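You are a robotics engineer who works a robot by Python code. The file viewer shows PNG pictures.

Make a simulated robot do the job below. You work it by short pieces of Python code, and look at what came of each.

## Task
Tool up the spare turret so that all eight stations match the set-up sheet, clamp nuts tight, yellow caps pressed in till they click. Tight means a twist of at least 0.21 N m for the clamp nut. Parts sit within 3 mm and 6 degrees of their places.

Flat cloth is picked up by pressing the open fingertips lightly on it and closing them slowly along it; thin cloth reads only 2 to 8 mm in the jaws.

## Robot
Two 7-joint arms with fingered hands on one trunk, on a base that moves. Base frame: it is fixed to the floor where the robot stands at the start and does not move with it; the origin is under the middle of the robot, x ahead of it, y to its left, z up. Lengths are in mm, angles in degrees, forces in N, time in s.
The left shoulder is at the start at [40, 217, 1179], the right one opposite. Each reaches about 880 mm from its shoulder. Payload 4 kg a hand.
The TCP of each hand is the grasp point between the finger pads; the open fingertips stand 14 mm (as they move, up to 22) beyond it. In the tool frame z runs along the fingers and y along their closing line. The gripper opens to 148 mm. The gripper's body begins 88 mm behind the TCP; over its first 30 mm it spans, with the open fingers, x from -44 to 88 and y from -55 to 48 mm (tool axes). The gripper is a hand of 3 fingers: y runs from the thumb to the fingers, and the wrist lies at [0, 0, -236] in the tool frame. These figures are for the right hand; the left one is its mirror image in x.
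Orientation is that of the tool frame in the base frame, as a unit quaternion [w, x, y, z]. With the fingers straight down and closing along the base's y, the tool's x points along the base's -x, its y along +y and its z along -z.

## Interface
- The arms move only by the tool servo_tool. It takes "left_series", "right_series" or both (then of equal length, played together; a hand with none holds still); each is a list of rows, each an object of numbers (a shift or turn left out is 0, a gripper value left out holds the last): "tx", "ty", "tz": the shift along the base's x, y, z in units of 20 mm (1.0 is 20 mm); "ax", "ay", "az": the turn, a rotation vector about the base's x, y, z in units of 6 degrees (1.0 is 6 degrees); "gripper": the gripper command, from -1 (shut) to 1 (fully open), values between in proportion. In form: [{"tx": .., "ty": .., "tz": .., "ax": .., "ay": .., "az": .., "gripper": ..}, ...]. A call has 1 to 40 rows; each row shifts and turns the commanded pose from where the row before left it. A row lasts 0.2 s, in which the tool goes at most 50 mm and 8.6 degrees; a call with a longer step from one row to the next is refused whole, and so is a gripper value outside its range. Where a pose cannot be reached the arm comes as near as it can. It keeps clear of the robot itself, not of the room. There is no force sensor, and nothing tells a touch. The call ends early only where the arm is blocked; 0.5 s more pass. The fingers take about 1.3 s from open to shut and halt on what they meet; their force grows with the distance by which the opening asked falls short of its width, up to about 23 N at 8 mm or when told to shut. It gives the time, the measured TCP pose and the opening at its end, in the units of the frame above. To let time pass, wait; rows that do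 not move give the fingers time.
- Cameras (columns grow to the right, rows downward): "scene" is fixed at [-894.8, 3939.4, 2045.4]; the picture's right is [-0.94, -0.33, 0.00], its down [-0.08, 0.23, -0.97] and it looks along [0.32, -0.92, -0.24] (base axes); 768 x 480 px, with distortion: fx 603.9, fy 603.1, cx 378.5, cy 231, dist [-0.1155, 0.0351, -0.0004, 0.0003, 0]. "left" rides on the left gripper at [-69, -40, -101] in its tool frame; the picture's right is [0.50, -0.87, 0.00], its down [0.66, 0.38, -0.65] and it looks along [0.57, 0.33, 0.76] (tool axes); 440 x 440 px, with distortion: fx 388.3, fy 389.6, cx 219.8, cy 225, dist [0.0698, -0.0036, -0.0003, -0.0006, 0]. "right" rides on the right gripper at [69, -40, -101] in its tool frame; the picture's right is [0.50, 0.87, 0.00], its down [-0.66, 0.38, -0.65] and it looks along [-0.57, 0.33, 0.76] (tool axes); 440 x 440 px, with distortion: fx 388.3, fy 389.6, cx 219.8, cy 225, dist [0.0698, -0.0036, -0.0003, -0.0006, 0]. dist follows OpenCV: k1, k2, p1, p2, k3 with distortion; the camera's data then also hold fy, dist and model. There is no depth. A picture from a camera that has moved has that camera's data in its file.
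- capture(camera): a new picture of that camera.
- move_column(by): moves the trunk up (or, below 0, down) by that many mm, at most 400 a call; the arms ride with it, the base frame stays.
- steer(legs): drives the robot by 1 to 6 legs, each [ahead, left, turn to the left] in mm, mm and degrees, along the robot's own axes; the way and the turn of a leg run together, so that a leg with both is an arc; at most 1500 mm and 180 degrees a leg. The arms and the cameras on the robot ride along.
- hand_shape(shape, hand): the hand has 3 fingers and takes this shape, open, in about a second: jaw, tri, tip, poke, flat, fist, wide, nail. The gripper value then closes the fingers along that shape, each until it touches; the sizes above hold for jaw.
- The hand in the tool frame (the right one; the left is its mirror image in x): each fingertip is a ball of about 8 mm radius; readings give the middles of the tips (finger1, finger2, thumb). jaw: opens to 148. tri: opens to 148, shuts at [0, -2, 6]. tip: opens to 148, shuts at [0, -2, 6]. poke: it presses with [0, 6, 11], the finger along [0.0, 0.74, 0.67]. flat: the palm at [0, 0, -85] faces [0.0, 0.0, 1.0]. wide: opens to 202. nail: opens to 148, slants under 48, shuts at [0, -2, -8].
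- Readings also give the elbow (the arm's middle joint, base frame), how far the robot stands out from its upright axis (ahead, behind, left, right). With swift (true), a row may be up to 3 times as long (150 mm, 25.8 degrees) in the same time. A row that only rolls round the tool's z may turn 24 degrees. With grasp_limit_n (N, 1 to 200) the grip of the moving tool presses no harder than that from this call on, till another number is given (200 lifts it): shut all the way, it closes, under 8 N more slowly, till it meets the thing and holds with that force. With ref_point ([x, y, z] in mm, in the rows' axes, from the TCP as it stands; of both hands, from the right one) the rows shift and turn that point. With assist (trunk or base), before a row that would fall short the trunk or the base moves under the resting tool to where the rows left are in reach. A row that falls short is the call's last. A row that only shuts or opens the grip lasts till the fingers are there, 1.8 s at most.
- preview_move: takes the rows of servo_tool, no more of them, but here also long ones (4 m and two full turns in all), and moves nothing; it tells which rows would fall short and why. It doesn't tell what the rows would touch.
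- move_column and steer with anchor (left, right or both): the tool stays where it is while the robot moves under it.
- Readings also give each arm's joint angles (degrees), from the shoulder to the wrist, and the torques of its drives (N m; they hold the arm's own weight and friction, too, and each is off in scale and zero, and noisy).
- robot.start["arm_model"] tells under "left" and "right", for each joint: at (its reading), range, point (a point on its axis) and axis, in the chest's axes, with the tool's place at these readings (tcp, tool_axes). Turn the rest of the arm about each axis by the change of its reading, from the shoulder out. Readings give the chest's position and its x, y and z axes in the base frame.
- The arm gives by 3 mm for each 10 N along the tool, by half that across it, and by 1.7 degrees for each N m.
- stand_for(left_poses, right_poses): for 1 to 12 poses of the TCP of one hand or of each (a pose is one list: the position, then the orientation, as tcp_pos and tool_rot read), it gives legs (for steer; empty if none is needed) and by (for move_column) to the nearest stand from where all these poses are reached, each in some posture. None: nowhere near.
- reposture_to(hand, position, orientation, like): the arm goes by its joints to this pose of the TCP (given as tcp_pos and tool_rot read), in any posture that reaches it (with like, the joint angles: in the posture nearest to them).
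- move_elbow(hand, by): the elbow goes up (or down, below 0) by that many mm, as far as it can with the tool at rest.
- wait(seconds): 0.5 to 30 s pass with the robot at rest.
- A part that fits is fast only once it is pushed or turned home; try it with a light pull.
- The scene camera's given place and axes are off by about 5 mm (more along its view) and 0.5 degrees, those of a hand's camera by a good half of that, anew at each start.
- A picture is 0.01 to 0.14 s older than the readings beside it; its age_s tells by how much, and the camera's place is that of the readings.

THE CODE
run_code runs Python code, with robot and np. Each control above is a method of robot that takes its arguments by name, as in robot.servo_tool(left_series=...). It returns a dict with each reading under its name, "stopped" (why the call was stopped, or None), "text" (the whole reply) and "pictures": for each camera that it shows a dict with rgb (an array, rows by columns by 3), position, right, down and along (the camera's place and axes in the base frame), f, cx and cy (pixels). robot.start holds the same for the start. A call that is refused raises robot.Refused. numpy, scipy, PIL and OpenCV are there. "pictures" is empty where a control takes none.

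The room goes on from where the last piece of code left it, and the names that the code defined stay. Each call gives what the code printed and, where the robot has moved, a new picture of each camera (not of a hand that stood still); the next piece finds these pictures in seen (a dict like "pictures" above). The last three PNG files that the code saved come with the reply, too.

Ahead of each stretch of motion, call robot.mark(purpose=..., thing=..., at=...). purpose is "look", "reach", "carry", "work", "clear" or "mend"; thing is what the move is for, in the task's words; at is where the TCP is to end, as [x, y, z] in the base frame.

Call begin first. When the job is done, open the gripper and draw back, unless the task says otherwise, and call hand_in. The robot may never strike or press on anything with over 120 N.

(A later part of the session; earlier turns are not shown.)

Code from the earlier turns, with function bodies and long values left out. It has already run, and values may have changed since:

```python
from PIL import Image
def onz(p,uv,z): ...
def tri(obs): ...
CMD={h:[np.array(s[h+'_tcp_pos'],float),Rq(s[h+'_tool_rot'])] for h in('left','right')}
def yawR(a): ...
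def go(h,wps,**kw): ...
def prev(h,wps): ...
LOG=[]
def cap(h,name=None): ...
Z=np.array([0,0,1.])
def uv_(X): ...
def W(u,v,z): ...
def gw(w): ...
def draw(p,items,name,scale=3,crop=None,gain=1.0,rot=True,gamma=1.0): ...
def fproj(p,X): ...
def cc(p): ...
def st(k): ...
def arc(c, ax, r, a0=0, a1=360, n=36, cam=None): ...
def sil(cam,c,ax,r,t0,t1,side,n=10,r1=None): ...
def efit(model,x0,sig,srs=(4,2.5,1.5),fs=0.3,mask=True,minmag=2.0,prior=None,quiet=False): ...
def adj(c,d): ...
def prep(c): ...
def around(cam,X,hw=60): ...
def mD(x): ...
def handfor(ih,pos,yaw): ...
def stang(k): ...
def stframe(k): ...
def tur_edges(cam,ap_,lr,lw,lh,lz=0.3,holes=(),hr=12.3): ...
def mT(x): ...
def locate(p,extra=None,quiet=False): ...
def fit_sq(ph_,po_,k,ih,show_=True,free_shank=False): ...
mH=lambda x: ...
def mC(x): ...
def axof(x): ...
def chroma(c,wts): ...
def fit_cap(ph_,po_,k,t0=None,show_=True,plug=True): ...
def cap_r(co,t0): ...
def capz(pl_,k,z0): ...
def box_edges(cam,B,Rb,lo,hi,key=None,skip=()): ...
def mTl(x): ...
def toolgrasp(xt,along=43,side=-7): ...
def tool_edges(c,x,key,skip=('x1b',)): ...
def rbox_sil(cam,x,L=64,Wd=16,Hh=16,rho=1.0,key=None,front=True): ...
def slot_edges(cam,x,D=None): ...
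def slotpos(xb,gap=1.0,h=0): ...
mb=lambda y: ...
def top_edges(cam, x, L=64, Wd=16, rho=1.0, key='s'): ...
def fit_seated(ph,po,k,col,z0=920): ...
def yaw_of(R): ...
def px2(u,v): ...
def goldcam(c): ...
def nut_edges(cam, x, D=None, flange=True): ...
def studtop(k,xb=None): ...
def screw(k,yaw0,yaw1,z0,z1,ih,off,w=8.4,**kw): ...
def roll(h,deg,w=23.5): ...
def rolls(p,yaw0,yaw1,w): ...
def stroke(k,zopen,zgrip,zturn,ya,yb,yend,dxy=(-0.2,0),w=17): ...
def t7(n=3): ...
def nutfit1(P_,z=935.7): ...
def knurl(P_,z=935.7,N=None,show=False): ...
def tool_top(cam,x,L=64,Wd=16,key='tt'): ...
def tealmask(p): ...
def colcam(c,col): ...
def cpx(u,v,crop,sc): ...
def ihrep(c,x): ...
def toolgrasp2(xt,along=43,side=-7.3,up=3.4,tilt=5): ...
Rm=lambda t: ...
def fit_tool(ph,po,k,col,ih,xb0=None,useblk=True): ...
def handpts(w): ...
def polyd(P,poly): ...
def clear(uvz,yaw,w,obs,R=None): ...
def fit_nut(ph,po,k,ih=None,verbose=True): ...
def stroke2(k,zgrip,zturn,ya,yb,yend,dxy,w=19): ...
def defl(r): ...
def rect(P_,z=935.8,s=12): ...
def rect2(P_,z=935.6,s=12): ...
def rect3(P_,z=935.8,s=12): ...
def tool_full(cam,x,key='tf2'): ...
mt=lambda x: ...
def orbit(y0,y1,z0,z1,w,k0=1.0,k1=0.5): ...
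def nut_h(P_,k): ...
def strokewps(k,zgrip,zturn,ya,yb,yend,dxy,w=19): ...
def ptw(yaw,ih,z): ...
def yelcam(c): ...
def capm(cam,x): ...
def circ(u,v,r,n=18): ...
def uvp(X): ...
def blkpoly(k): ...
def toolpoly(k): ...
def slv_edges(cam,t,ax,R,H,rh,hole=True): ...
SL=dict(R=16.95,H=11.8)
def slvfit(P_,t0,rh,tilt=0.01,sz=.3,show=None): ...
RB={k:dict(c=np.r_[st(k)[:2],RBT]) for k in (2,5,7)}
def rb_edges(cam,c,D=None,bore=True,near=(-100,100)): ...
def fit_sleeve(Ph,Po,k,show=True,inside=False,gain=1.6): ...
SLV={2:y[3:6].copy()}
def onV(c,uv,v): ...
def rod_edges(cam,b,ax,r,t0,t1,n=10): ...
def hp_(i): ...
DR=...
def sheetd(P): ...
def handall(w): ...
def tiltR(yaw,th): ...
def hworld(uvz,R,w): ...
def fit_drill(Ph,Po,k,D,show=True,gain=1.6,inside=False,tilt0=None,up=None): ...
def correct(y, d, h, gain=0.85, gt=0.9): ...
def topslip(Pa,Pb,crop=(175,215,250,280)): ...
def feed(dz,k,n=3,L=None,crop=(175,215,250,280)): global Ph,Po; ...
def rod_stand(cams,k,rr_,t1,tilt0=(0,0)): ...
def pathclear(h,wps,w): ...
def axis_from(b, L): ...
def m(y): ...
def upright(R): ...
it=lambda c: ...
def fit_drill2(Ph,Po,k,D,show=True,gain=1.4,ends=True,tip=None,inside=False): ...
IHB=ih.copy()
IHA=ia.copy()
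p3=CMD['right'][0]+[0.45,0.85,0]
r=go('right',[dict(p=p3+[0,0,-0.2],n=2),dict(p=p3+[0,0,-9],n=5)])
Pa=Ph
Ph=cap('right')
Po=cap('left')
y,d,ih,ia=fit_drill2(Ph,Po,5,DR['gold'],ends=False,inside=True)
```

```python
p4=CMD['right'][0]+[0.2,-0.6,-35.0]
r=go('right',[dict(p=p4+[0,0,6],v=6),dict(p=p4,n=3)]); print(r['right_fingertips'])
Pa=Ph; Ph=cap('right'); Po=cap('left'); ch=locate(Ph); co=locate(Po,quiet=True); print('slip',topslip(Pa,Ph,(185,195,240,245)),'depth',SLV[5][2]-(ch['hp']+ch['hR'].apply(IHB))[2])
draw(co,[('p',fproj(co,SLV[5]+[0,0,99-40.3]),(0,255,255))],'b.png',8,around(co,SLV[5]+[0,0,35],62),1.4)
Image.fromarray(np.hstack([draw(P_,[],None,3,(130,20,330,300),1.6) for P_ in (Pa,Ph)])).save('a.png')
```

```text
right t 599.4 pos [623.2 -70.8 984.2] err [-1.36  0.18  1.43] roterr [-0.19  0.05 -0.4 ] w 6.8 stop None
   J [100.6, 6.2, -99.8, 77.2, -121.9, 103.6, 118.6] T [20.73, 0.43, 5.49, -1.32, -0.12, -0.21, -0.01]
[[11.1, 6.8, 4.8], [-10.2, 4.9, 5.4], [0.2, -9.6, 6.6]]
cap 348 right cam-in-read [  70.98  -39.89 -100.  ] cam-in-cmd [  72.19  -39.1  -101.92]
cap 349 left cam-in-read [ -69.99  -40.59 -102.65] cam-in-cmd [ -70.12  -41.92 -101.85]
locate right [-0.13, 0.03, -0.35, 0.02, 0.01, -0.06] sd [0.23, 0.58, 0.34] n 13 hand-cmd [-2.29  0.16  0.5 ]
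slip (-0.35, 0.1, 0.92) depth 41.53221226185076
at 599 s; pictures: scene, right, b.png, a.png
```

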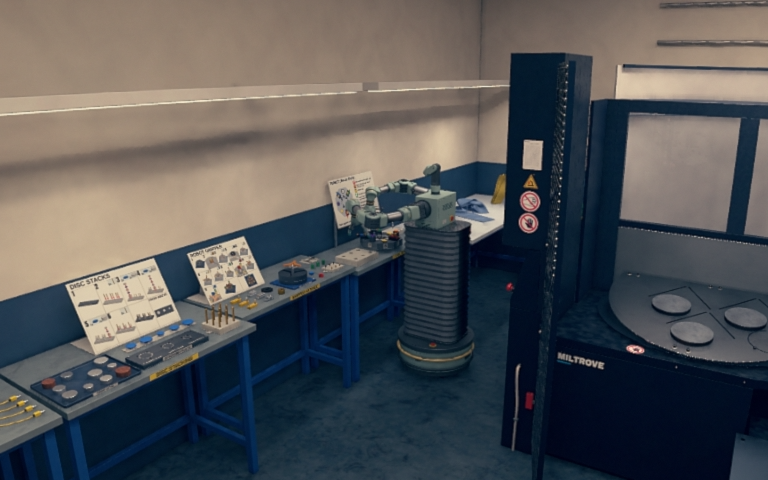

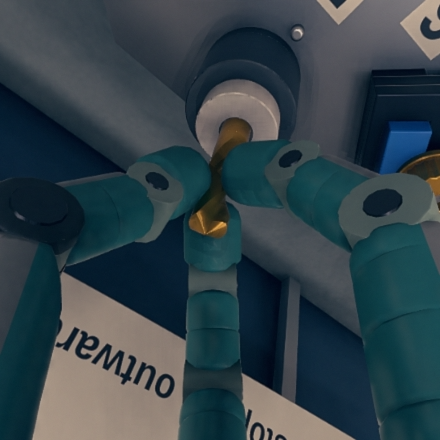

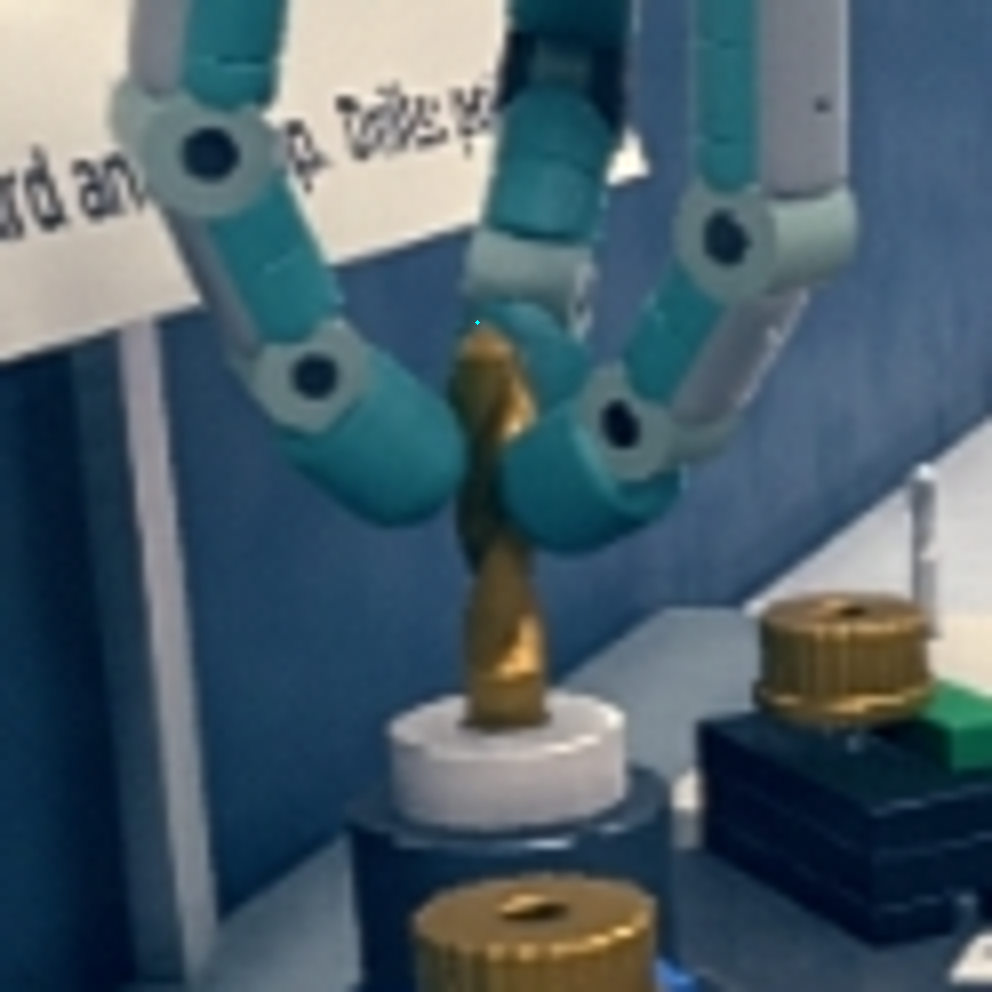

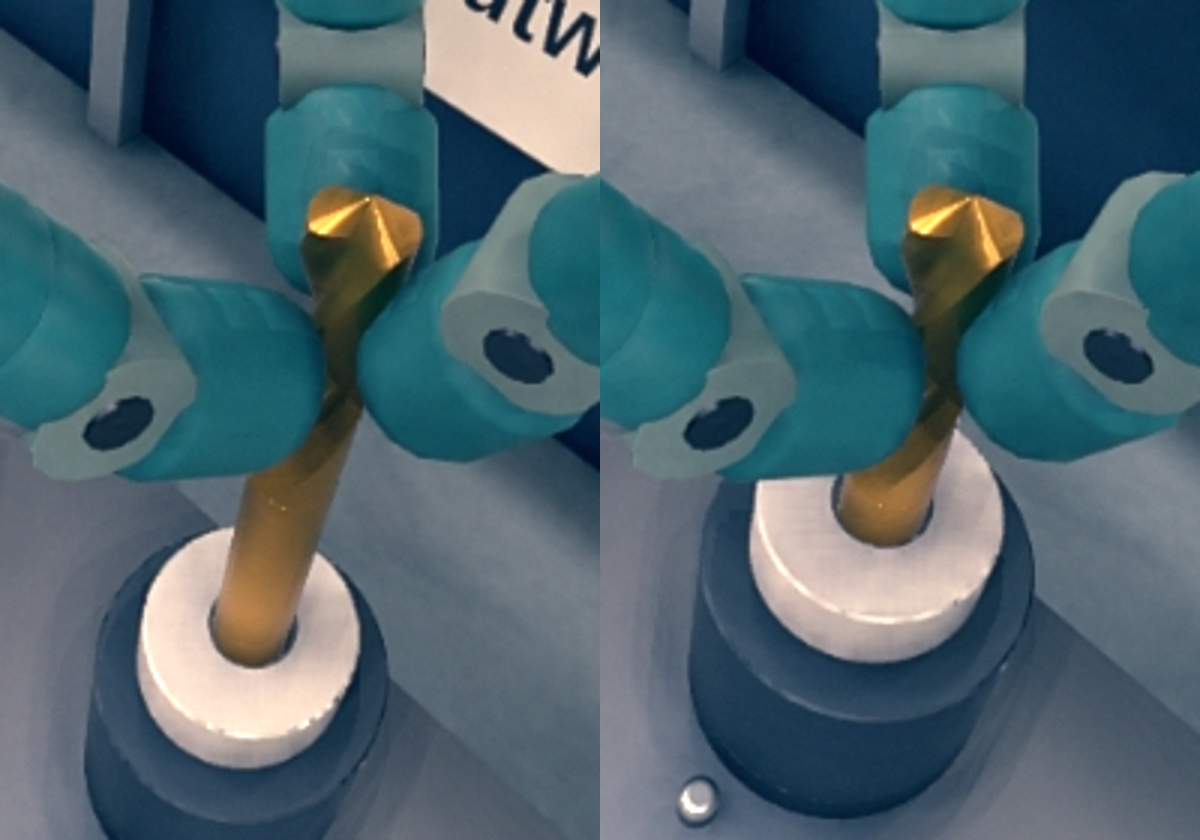

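```python
p0=CMD['right'][0].copy()
robot.mark(purpose='clear',thing='gold twist drill',at=(p0+[0,0,45]).round(0).tolist())
r=go('right',[dict(g=gw(28),n=1),dict(p=p0+[0.5,0,44],v=14)])
Fg=cap('right'); Fgo=cap('left'); co=locate(Fgo,quiet=True); ch=locate(Fg,quiet=True)
draw(co,[('p',fproj(co,SLV[5]+[0,0,99-40.3]),(0,255,255))],'b.png',8,around(co,SLV[5]+[0,0,35],62),1.4)
draw(ch,[('p',fproj(ch,SLV[5]+[0,0,99-40.3]),(0,255,255))],'a.png',5,around(ch,SLV[5]+[0,0,35],90),1.4)
ims=[]; crs=[]
for i in (301,302,313,318):
    c=cc(LOG[i]); cr=around(c,W(660.5,-330.5,890),25); crs.append(cr); ims.append(draw(c,[('p',fproj(c,W(660.5,-330.5,898)),(255,0,0))],None,8,cr,1.6))
Image.fromarray(np.hstack(ims)).save('c.png')
```

```text
right t 601.9 pos [ 623.5  -71.7 1025.9] err [-1.56 -0.72 -0.87] roterr [-0.07 -0.07 -0.5 ] w 27.7 stop None
   J [104.9, 5.8, -99.0, 75.6, -119.4, 106.7, 115.2] T [21.49, 0.55, 5.42, -2.27, 0.01, -0.09, -0.06]
cap 350 right cam-in-read [  70.13  -39.23 -101.72] cam-in-cmd [  72.12  -39.09 -101.09]
cap 351 left cam-in-read [ -70.03  -40.61 -102.57] cam-in-cmd [ -70.16  -41.94 -101.77]
at 602 s; pictures: scene, right, b.png, a.png, c.png
```

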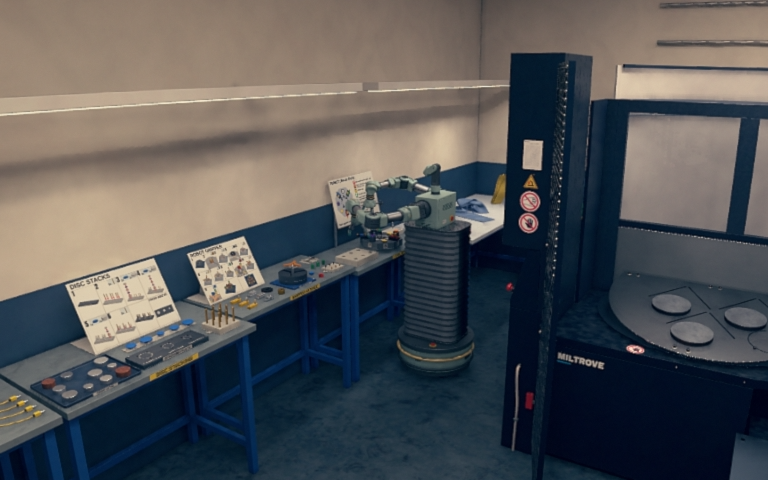

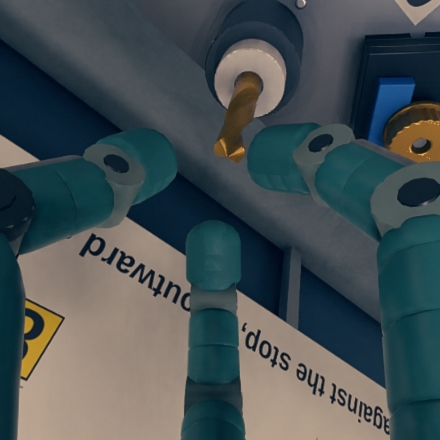

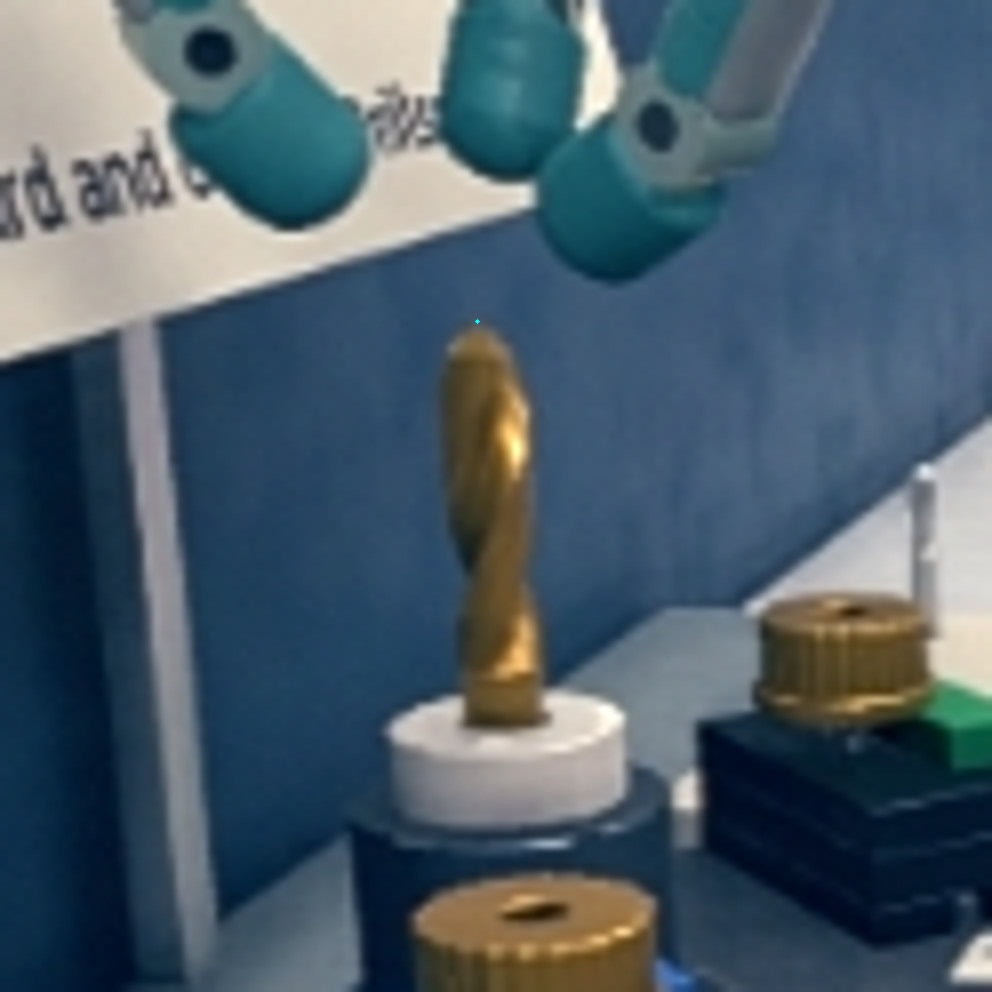

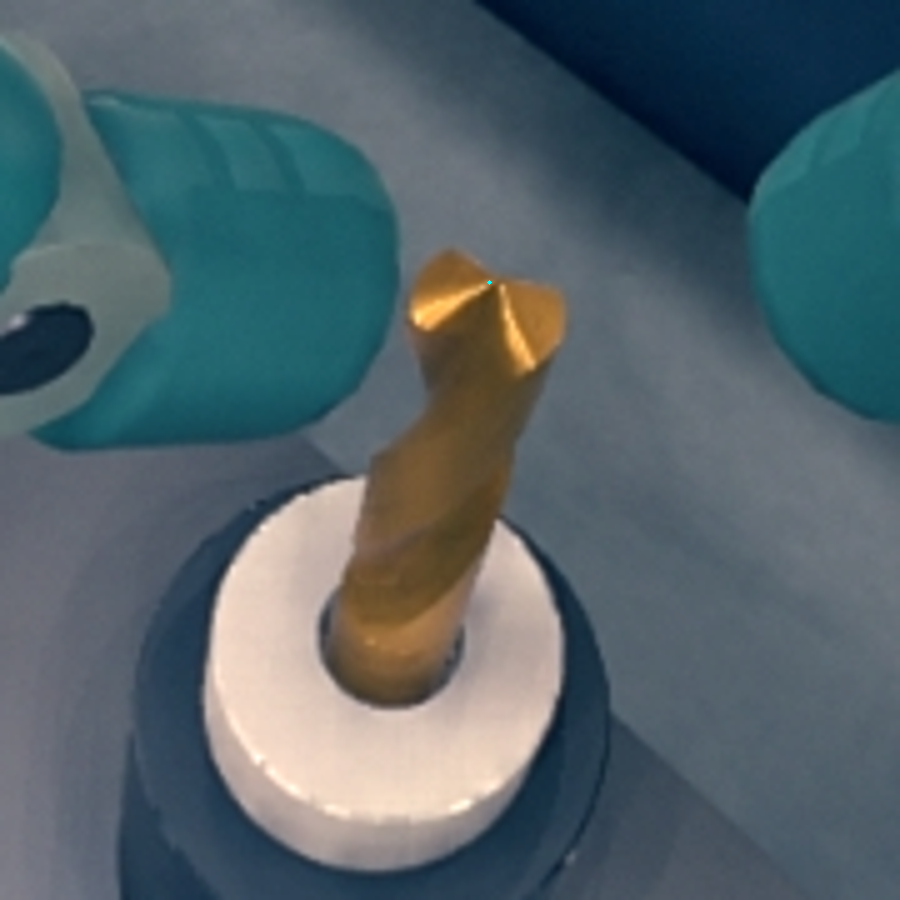

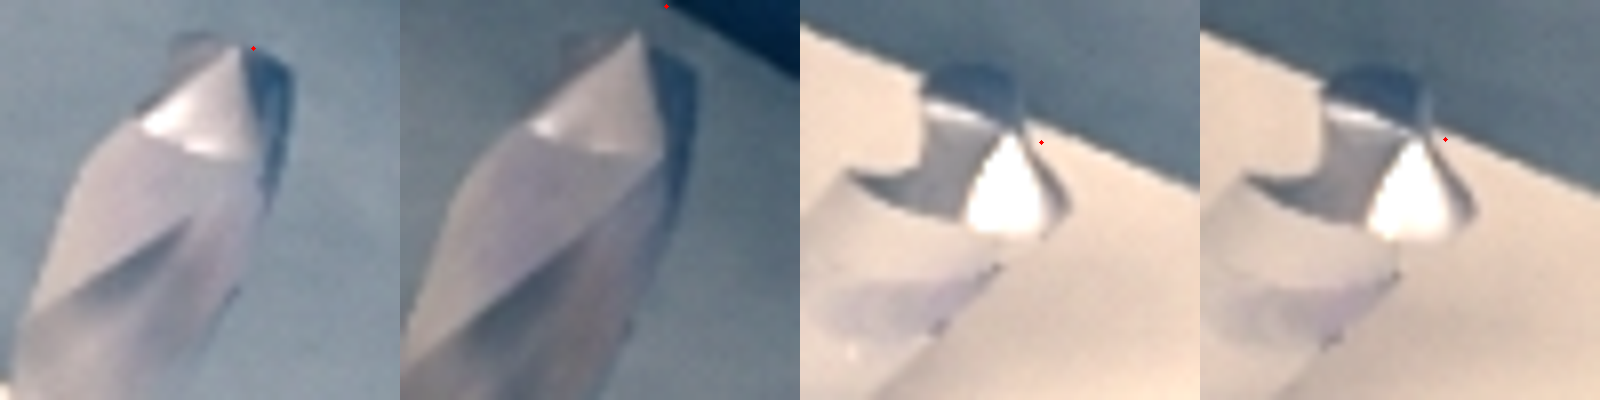

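```python
stp,e=tri([(cc(LOG[i]),cpx(u,v,cr,8)) for i,(u,v),cr in zip((301,302,313,318),((237,47),(238,32),(215,130),(222,135)),crs)]); print(uv_(stp),e)
hov=stp+[0.8,0,24]; Rs=yawR(-10)
wps=[dict(p=W(615,35,1034),v=20),dict(p=W(600,-130,1000),R=tiltR(-8,5),g=gw(24)),dict(p=W(620,-290,955),R=Rs),dict(p=hov+[-4,2,8],v=30),dict(p=hov,v=8)]
print(pathclear('right',wps,28)); rr=prev('right',wps+[dict(p=hov-[0,0,30])])
if 'every row is in reach' in rr['text'] and min(pathclear('right',wps,28))>15:
    robot.mark(purpose='reach',thing='silver spot drill',at=(stp-[0,0,5]).round(0).tolist())
    r=go('right',wps)
    H0=cap('right'); H0o=cap('left'); ch=prep(cc(H0)); co=locate(H0o,quiet=True)
    crH=around(ch,stp-[0,0,20],55)
    draw(ch,[('p',fproj(ch,stp),(255,0,0))],'a.png',8,crH,1.4); draw(co,[('p',fproj(co,stp),(255,0,0))],'b.png',10,around(co,stp,40),1.2)
```

```text
[ 660.9  -329.62  896.82] [0.4, 0.4, 0.2, 0.2]
[np.float64(37.6), np.float64(48.6), np.float64(28.7), np.float64(59.5), np.float64(87.8)]
18 every row is in reach
right fingertips at the last pose, as now bent (base frame): [[549.0, -458.0, 885.0], [587.0, -465.0, 885.0], [562.0, -494.0, 885.0]]
right t 606.2 pos [ 567.1 -472.2  922.9] err [-1.04  0.62  2.08] roterr [-0.2   0.36 -0.21] w 23.6 stop None
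   J [94.5, 42.2, -104.4, 57.3, -111.3, 98.8, 70.9] T [20.33, -1.34, 4.96, -1.6, 0.07, -0.14, 0.0]
cap 352 right cam-in-read [ 70.42 -39.05 -99.13] cam-in-cmd [  71.14  -37.91 -101.78]
cap 353 left cam-in-read [ -69.34  -37.69 -100.78] cam-in-cmd [ -69.82  -39.39 -100.55]
at 606 s; pictures: scene, right, a.png, b.png
```

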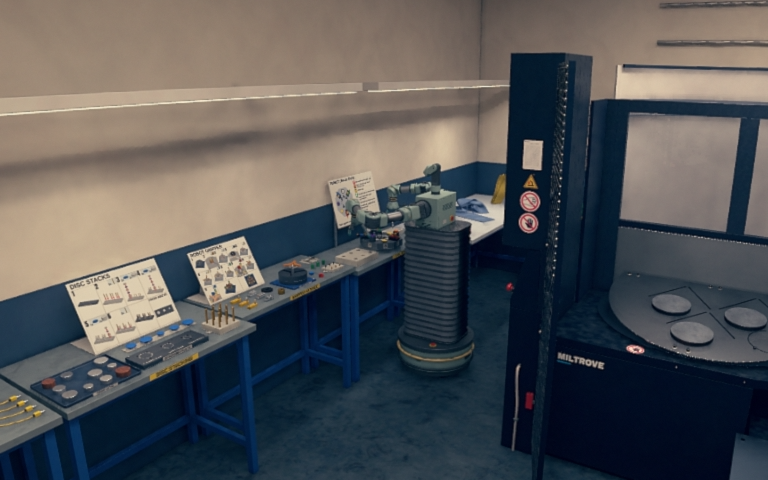

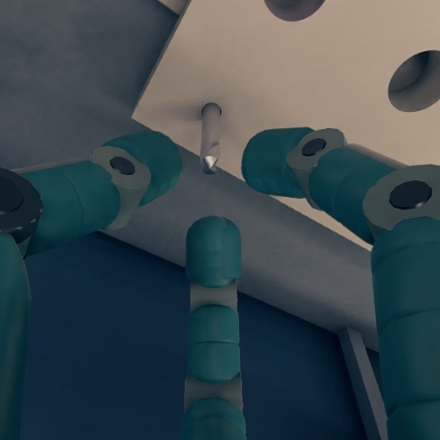

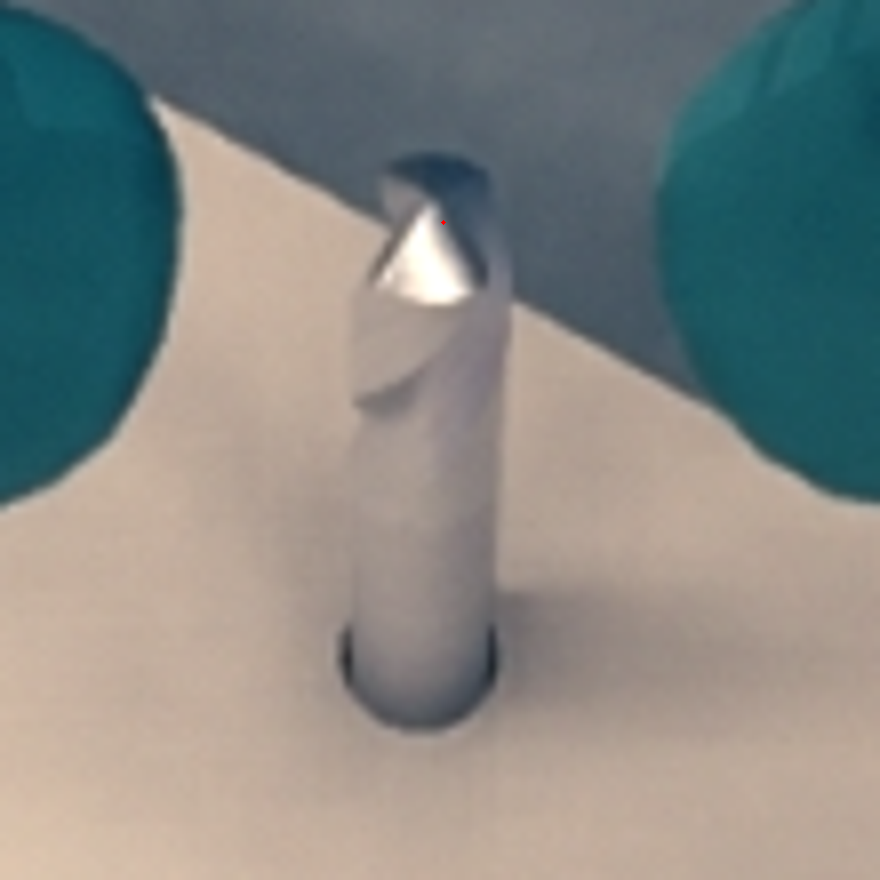

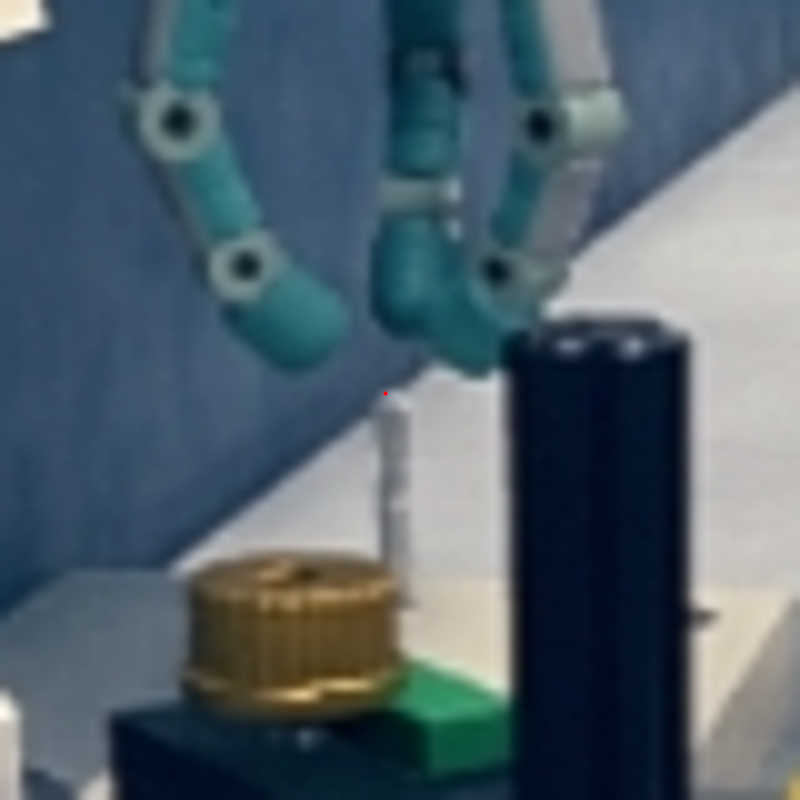

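```python
tp_=onz(ch,cpx(432,203,crH,8),896.8); bs=onz(ch,cpx(418,660,crH,8),848.4); print('tip',tp_,'base',bs,'rel hand',tp_-ch['hp'],bs-ch['hp'],'hand-cmd',ch['hp']-CMD['right'][0])
g_=(bs+(tp_-bs)*0.5)
pg=np.r_[CMD['right'][0][:2]+(g_-ch['hp'])[:2]+[-0.2,0.2],890.9]
r=go('right',[dict(p=pg+[0,0,20],v=6),dict(p=pg,v=7),dict(n=1)])
H1=cap('right'); ch=prep(cc(H1)); crH=around(ch,stp-[0,0,20],60)
hole=lambda y:[(ch,arc(np.r_[y,848.4],Z,4.45,-100,100,16,cam=ch))]
y,sd=efit(hole,bs[:2],[2,2],srs=(4,2,1.5)); print('base',y,'rel hand',y-ch['hp'][:2],'hand-cmd',ch['hp']-CMD['right'][0])
draw(ch,[('p',fproj(ch,[np.r_[y+(tp_-bs)[:2],896.8],np.r_[y,848.4]]),(255,0,0))],'a.png',7,crH,1.4)
```

```text
tip [ 568.17 -471.98  896.8 ] base [ 567.61 -472.17  848.4 ] rel hand [  1.58  -0.41 -25.26] [  1.01  -0.6  -73.66] hand-cmd [-1.55  1.25  1.24]
right t 607.6 pos [ 566.9 -471.9  891.3] err [-2.34  1.22  0.4 ] roterr [-0.09  0.24 -0.33] w 23.6 stop None
   J [90.9, 41.7, -103.5, 56.1, -111.1, 95.5, 71.9] T [19.94, -0.91, 4.87, -1.46, 0.11, -0.17, 0.01]
cap 354 right cam-in-read [ 69.79 -39.92 -99.74] cam-in-cmd [  72.15  -38.49 -100.5 ]
  fit n/med [(16, 0.08, 0.12)]
base [ 566.74 -471.71] rel hand [ 0.29 -0.01] hand-cmd [-2.79  1.43 -0.25]
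at 608 s; pictures: scene, right, a.png
```

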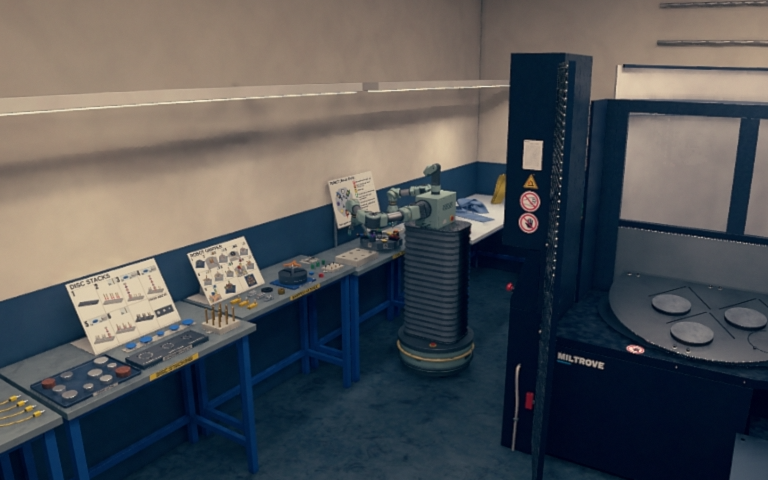

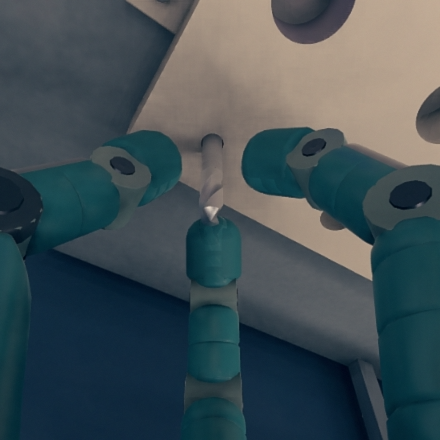

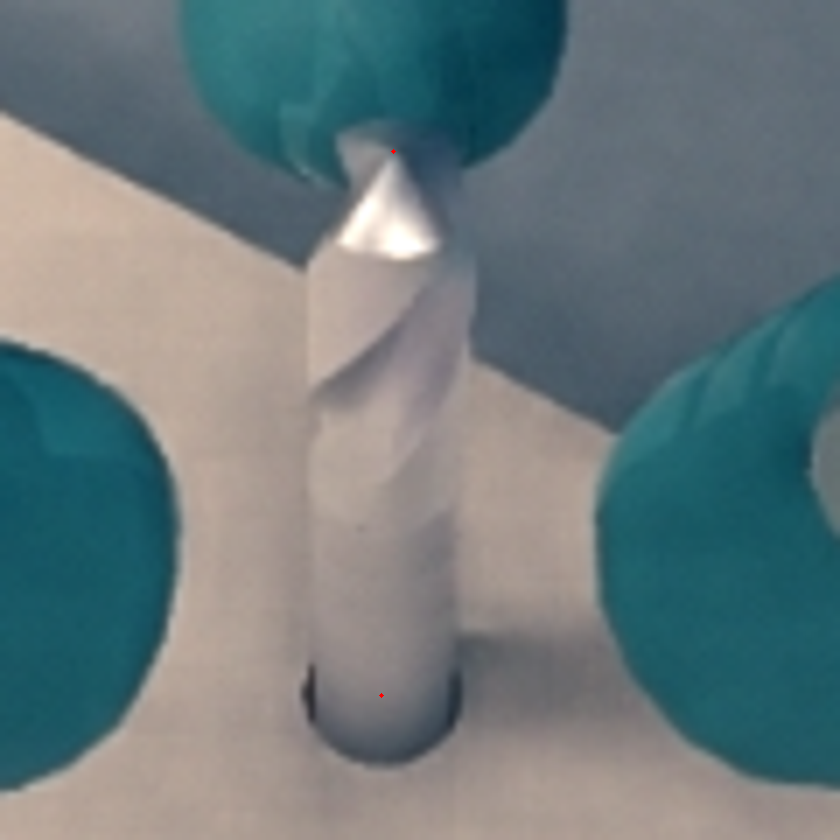

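```python
r=go('right',[dict(g=-1,n=1)],grasp_limit_n=10); print(r['right_fingertips'])
H2=cap('right'); tp=np.array(r['right_fingertips']); rad=np.hypot(tp[:,0],tp[:,1]); print(rad)
if rad.mean()>7.3:
    robot.mark(purpose='carry',thing='silver spot drill to station 2',at=np.r_[st(2)[:2],962].round(0).tolist())
    r=go('right',[dict(p=pg+[0,0,6],n=2),dict(p=pg+[0,0,38],v=8)]); print(r['right_fingertips'])
H3=cap('right'); H3o=cap('left'); ch=prep(cc(H3)); co=locate(H3o,quiet=True)
crH=around(ch,ch['hp']-[0,0,25],80)
Image.fromarray(np.hstack([draw(P_,[],None,5,crH,1.5) for P_ in (H2,H3)])).save('a.png'); draw(co,[],'b.png',10,around(co,ch['hp']-[0,0,25],40),1.2)
```

```text
right t 609.0 pos [ 566.9 -471.9  891.2] err [-2.34  1.22  0.3 ] roterr [-0.09  0.24 -0.1 ] w 4.7 stop None
   J [90.9, 41.7, -103.5, 56.2, -111.1, 95.5, 71.9] T [20.44, -0.66, 4.75, -1.08, 0.05, -0.11, -0.03]
[[6.3, 3.4, 5.8], [-9.4, 4.0, 5.3], [0.3, -10.2, 4.9]]
cap 355 right cam-in-read [ 69.95 -39.64 -99.74] cam-in-cmd [  72.15  -38.49 -100.4 ]
[ 7.16 10.22 10.2 ]
right t 610.8 pos [ 566.8 -473.2  928.3] err [-2.44 -0.08 -0.6 ] roterr [-0.09  0.24 -0.1 ] w 4.6 stop None
   J [95.2, 42.0, -104.5, 57.0, -111.4, 99.6, 70.3] T [21.29, -0.76, 4.59, -1.23, 0.04, -0.02, -0.01]
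[[6.3, 3.4, 5.8], [-8.9, 5.2, 5.0], [0.3, -10.2, 4.9]]
cap 356 right cam-in-read [ 70.46 -37.9  -99.44] cam-in-cmd [ 72.53 -38.05 -99.2 ]
cap 357 left cam-in-read [ -69.34  -37.58 -100.86] cam-in-cmd [ -69.82  -39.39 -100.55]
at 611 s; pictures: scene, right, a.png, b.png
```

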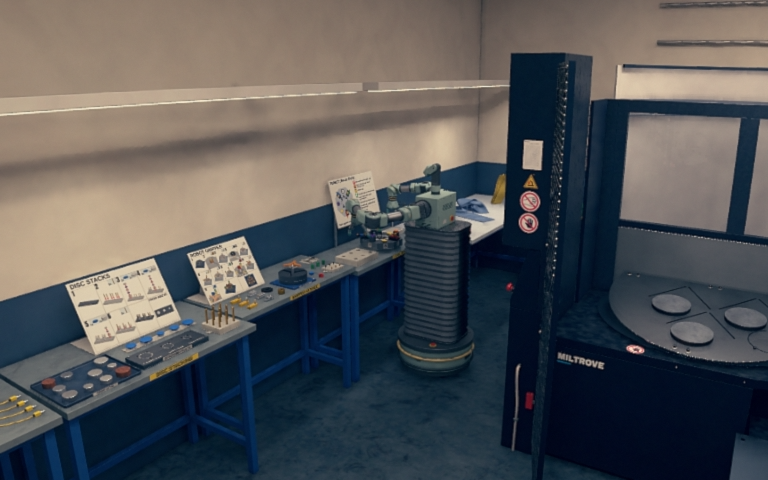

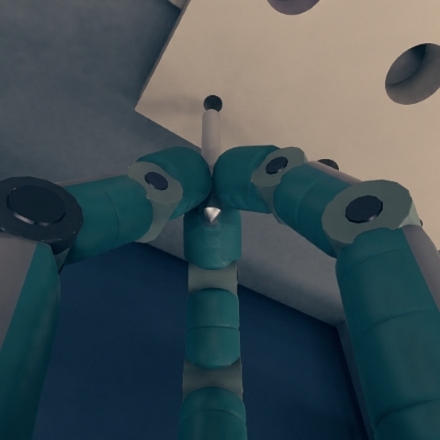

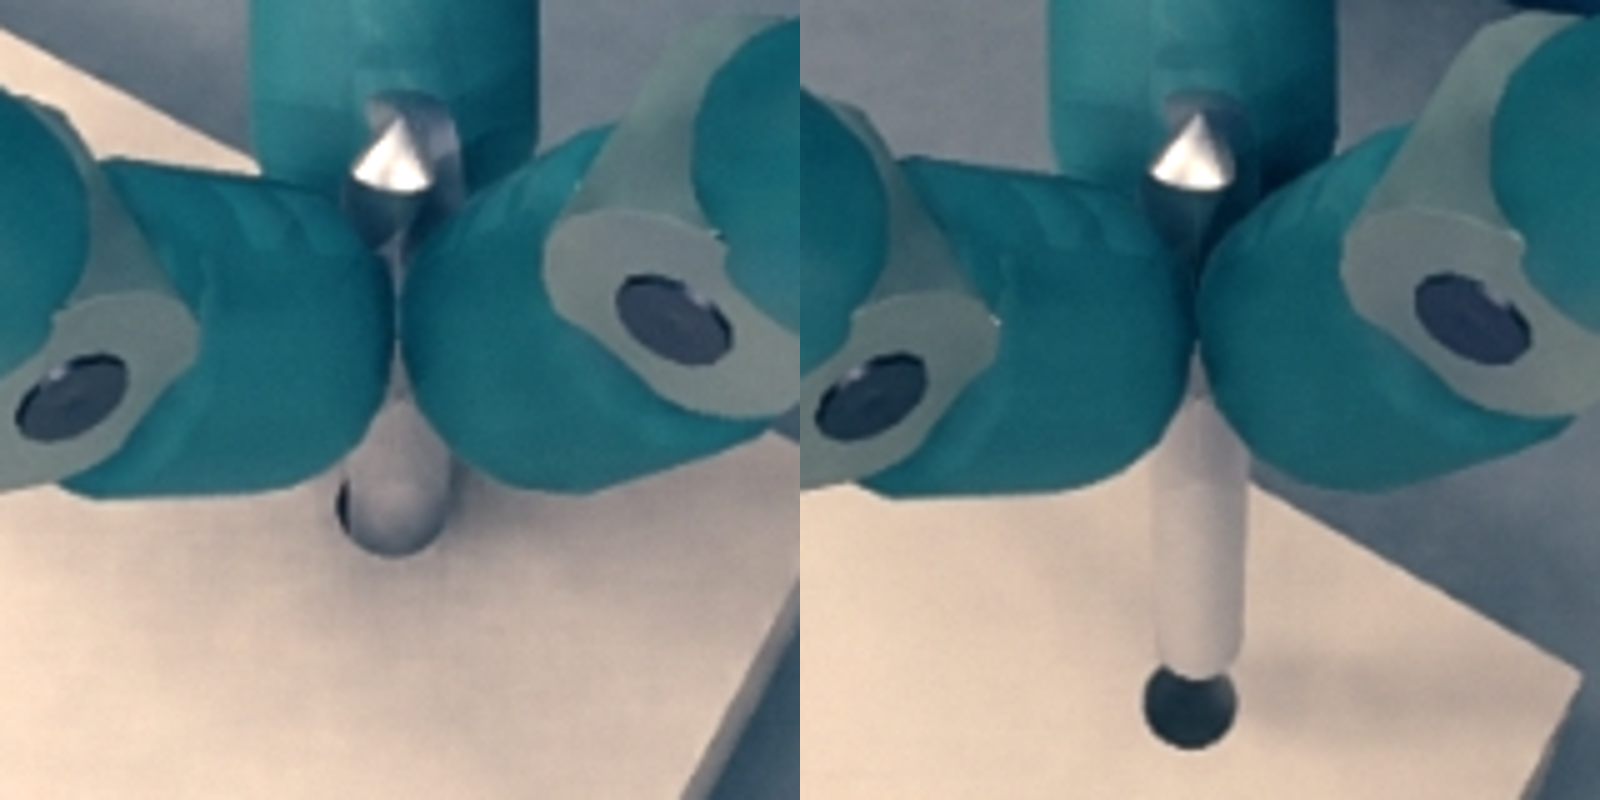

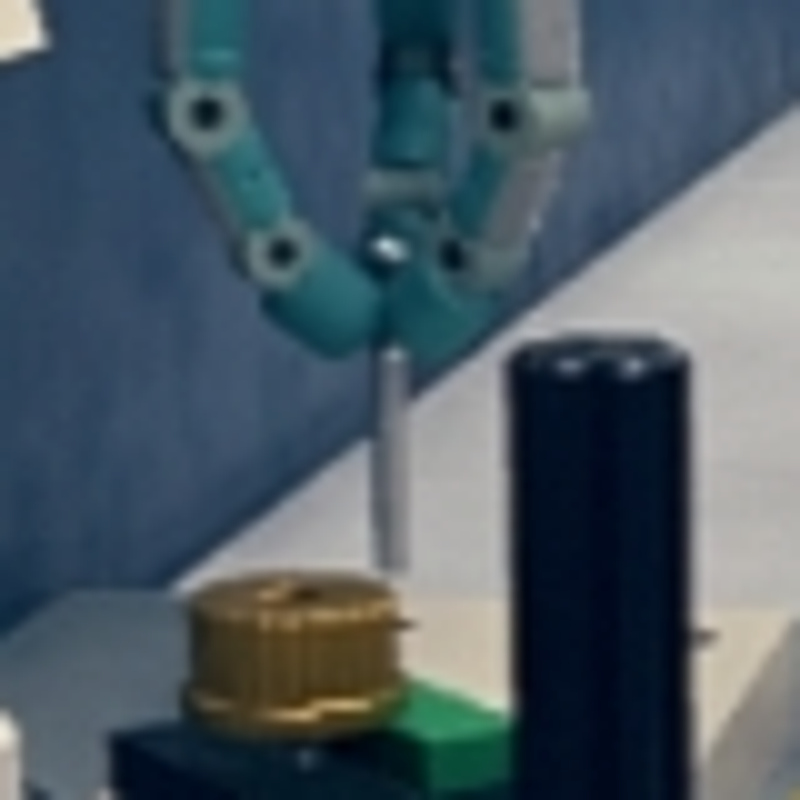

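```python
DR['silv'].update(r=3.85,L=73,shank=36)
b0=onz(ch,cpx(400,640,crH,5),ch['hp'][2]-67); IHB=ch['hR'].inv().apply(b0-ch['hp'])
t0=onz(ch,cpx(398,115,crH,5),ch['hp'][2]+6); IHA=ch['hR'].inv().apply((t0-b0)/np.linalg.norm(t0-b0)); print(IHB,IHA)
R2=yawR(-10); ph=SLV[2]+[1.6,-0.2,13]-R2.apply(IHB)
wps=[dict(p=W(645,-318,948),v=16),dict(p=W(590,-240,985),v=35),dict(p=W(470,-60,1026),v=38),dict(p=ph+[4,-7,7],v=25),dict(p=ph,v=7)]
print(pathclear('right',wps,20)); rr=prev('right',wps+[dict(p=ph-[0,0,55])])
if 'every row is in reach' in rr['text']:
    r=go('right',wps); print(r['right_fingertips'])
    Ph=cap('right'); Po=cap('left'); y,d,ih,ia=fit_drill2(Ph,Po,2,DR['silv'])
```

```text
[-1.18 -0.56 67.  ] [ 0.    0.02 -1.  ]
[np.float64(83.0), np.float64(50.9), np.float64(55.5), np.float64(178.5), np.float64(210.5)]
18 every row is in reach
right fingertips at the last pose, as now bent (base frame): [[410.0, -97.0, 955.0], [426.0, -98.0, 956.0], [415.0, -112.0, 956.0]]
right t 614.9 pos [ 416.3 -103.3 1016. ] err [-2.45 -1.37 -0.18] roterr [-0.09  0.24 -0.1 ] w 4.6 stop None
   J [102.0, 27.0, -89.6, 122.5, -112.6, 108.5, 147.7] T [16.81, -0.13, 5.3, -1.92, 0.07, -0.12, -0.09]
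[[6.3, 3.4, 5.8], [-8.9, 5.2, 5.0], [-0.1, -9.0, 4.4]]
cap 358 right cam-in-read [ 69.28 -37.7  -99.95] cam-in-cmd [  71.14  -39.12 -100.12]
cap 359 left cam-in-read [ -70.99  -38.88 -101.94] cam-in-cmd [ -70.07  -40.56 -101.87]
  fit n/med [(11, 0.06, 0.12), (11, 0.11, 0.2), (14, 0.08, 0.13), (14, -0.0, 0.06), (11, -0.29, 0.49), (8, -0.15, 0.15), (8, 0.14, 0.18), (8, -0.4, 0.4), (8, 0.45, 0.45), (8, -0.11, 0.51), (8, -0.66, 0.66), (8, 0.2, 0.2), (13, 0.38, 0.38), (12, -0.31, 0.31), (16, -0.02, 0.1), (16, -0.0, 0.05), (12, -0.01, 0.07), (8, 0.03, 0.03)]
camadj [ 0.    0.1  -0.04  0.1   0.2  -0.08] tilt [0.01 1.13] sd [0.17 0.11 0.37 0.42 0.33]
bottom-sleeve [-1.79  0.01 11.82] bottom in hand [-1.14 -0.54 67.32] hand-cmd [-3.02  0.33 -0.86]
axis at pads [-0.67  0.47  6.5 ]
at 615 s; pictures: scene, right, a.png, b.png
```

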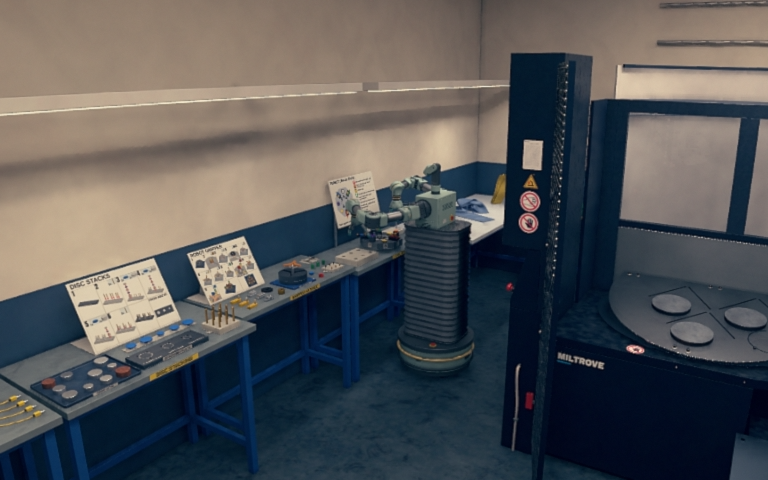

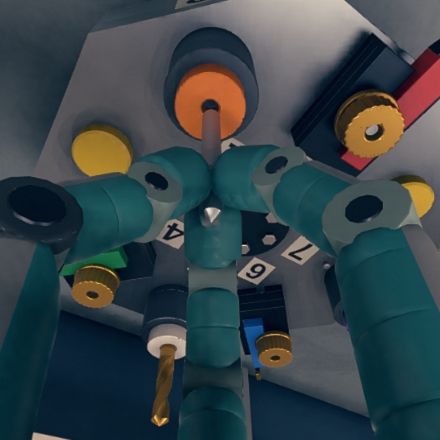

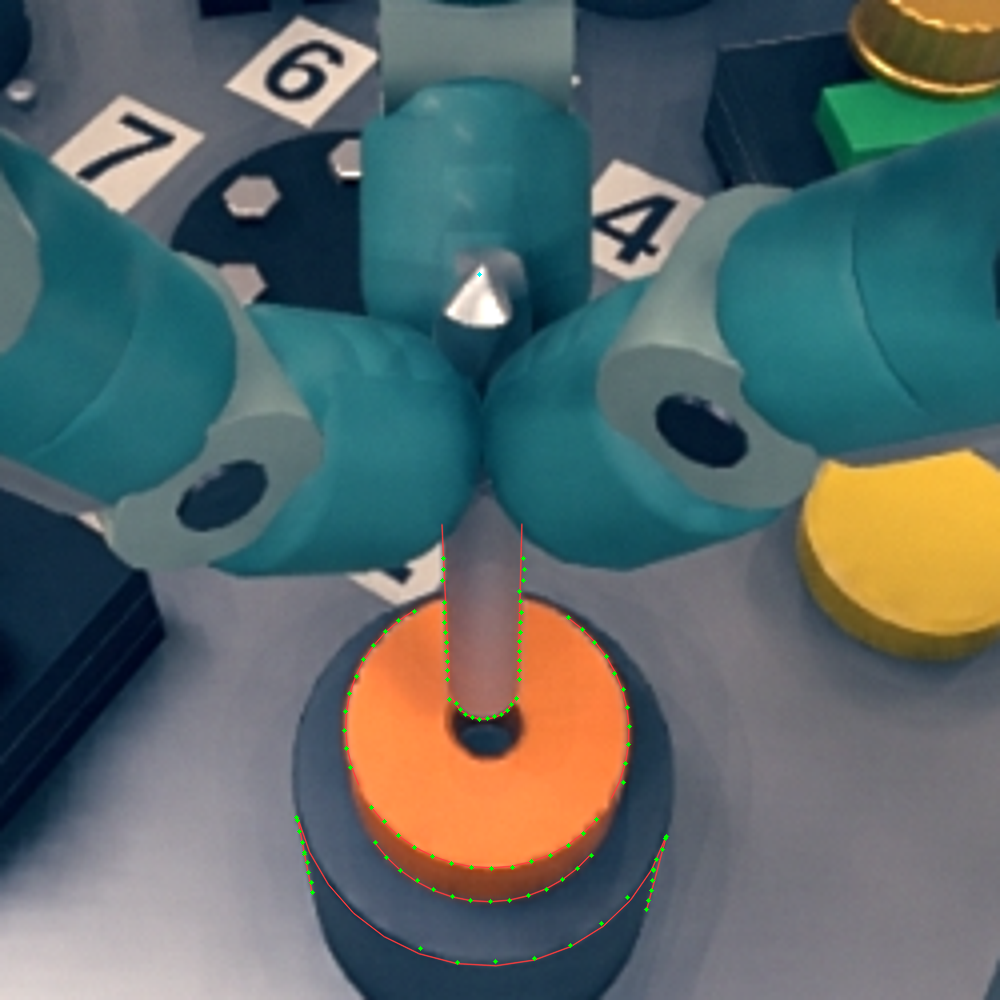

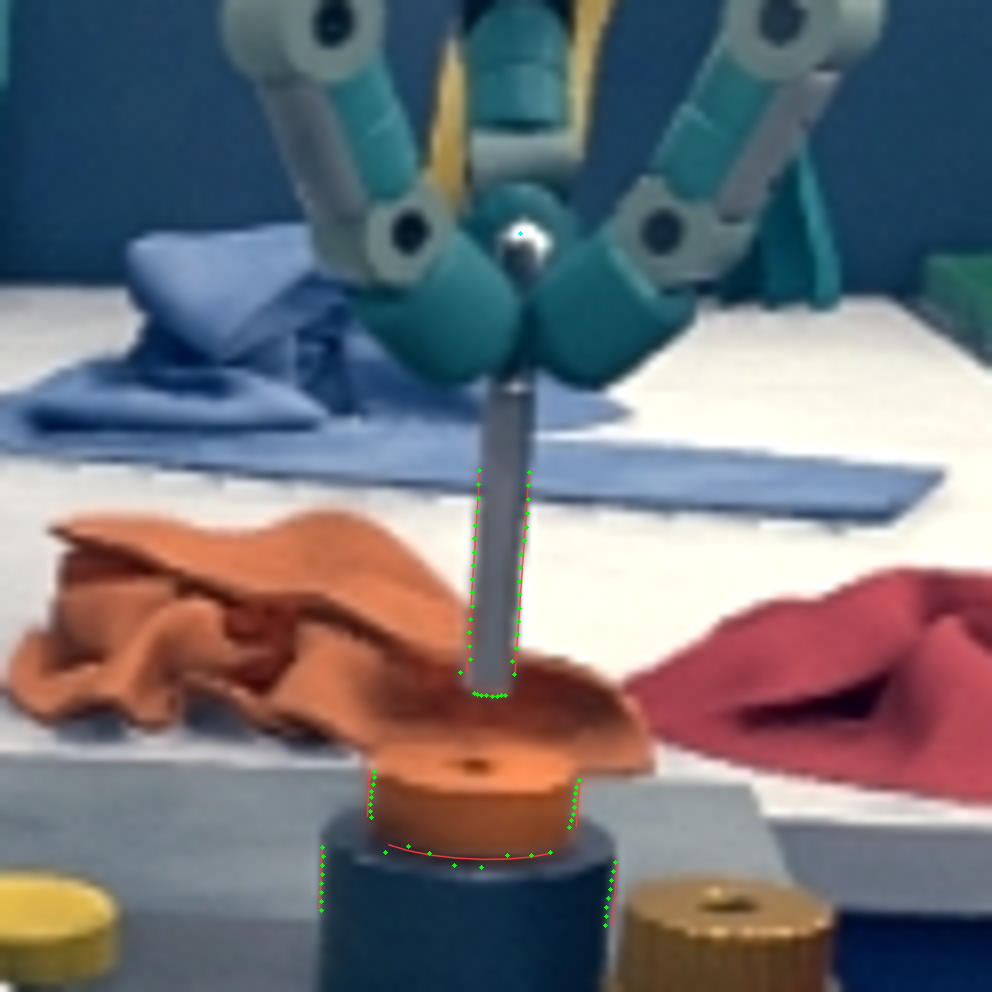

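```python
IHB=ih.copy(); IHA=ia.copy(); DR['silv']['L']=74
y[7]=0.9
r=go('right',[dict(correct(y,d,3.0,gain=0.8),n=4)])
Ph=cap('right'); Po=cap('left'); y,d,ih,ia=fit_drill2(Ph,Po,2,DR['silv'],ends=False)
```

```text
right t 616.3 pos [ 418.2 -103.4 1008.3] err [-1.98 -0.7   0.94] roterr [ 0.12  0.16 -0.1 ] w 4.6 stop None
   J [100.6, 27.8, -89.7, 122.7, -113.3, 107.3, 147.8] T [16.7, -1.14, 5.59, -1.72, 0.08, -0.15, -0.09]
cap 360 right cam-in-read [ 71.8  -38.57 -99.23] cam-in-cmd [  73.39  -39.63 -100.34]
cap 361 left cam-in-read [ -70.99  -38.88 -101.94] cam-in-cmd [ -69.99  -40.41 -101.9 ]
  fit n/med [(11, 0.1, 0.15), (12, 0.09, 0.11), (13, 0.03, 0.19), (14, 0.04, 0.07), (9, -0.02, 1.07), (8, -0.19, 0.2), (8, 0.15, 0.18), (7, -0.33, 0.33), (8, 0.44, 0.44), (8, -0.08, 0.31), (8, -0.55, 0.55), (8, 0.33, 0.33), (13, 0.28, 0.28), (12, -0.74, 0.74), (16, -0.06, 0.16), (16, -0.02, 0.19)]
camadj [ 0.12 -0.01 -0.07 -0.03  0.29 -0.21] tilt [-0.19  0.39] sd [0.29 0.2  0.2  0.51 0.41]
bottom-sleeve [-0.29 -0.    3.14] bottom in hand [-1.04 -0.82 67.32] hand-cmd [-2.9   0.12 -0.71]
axis at pads [-0.4   0.48  6.5 ]
at 616 s; pictures: scene, right, a.png, b.png
```

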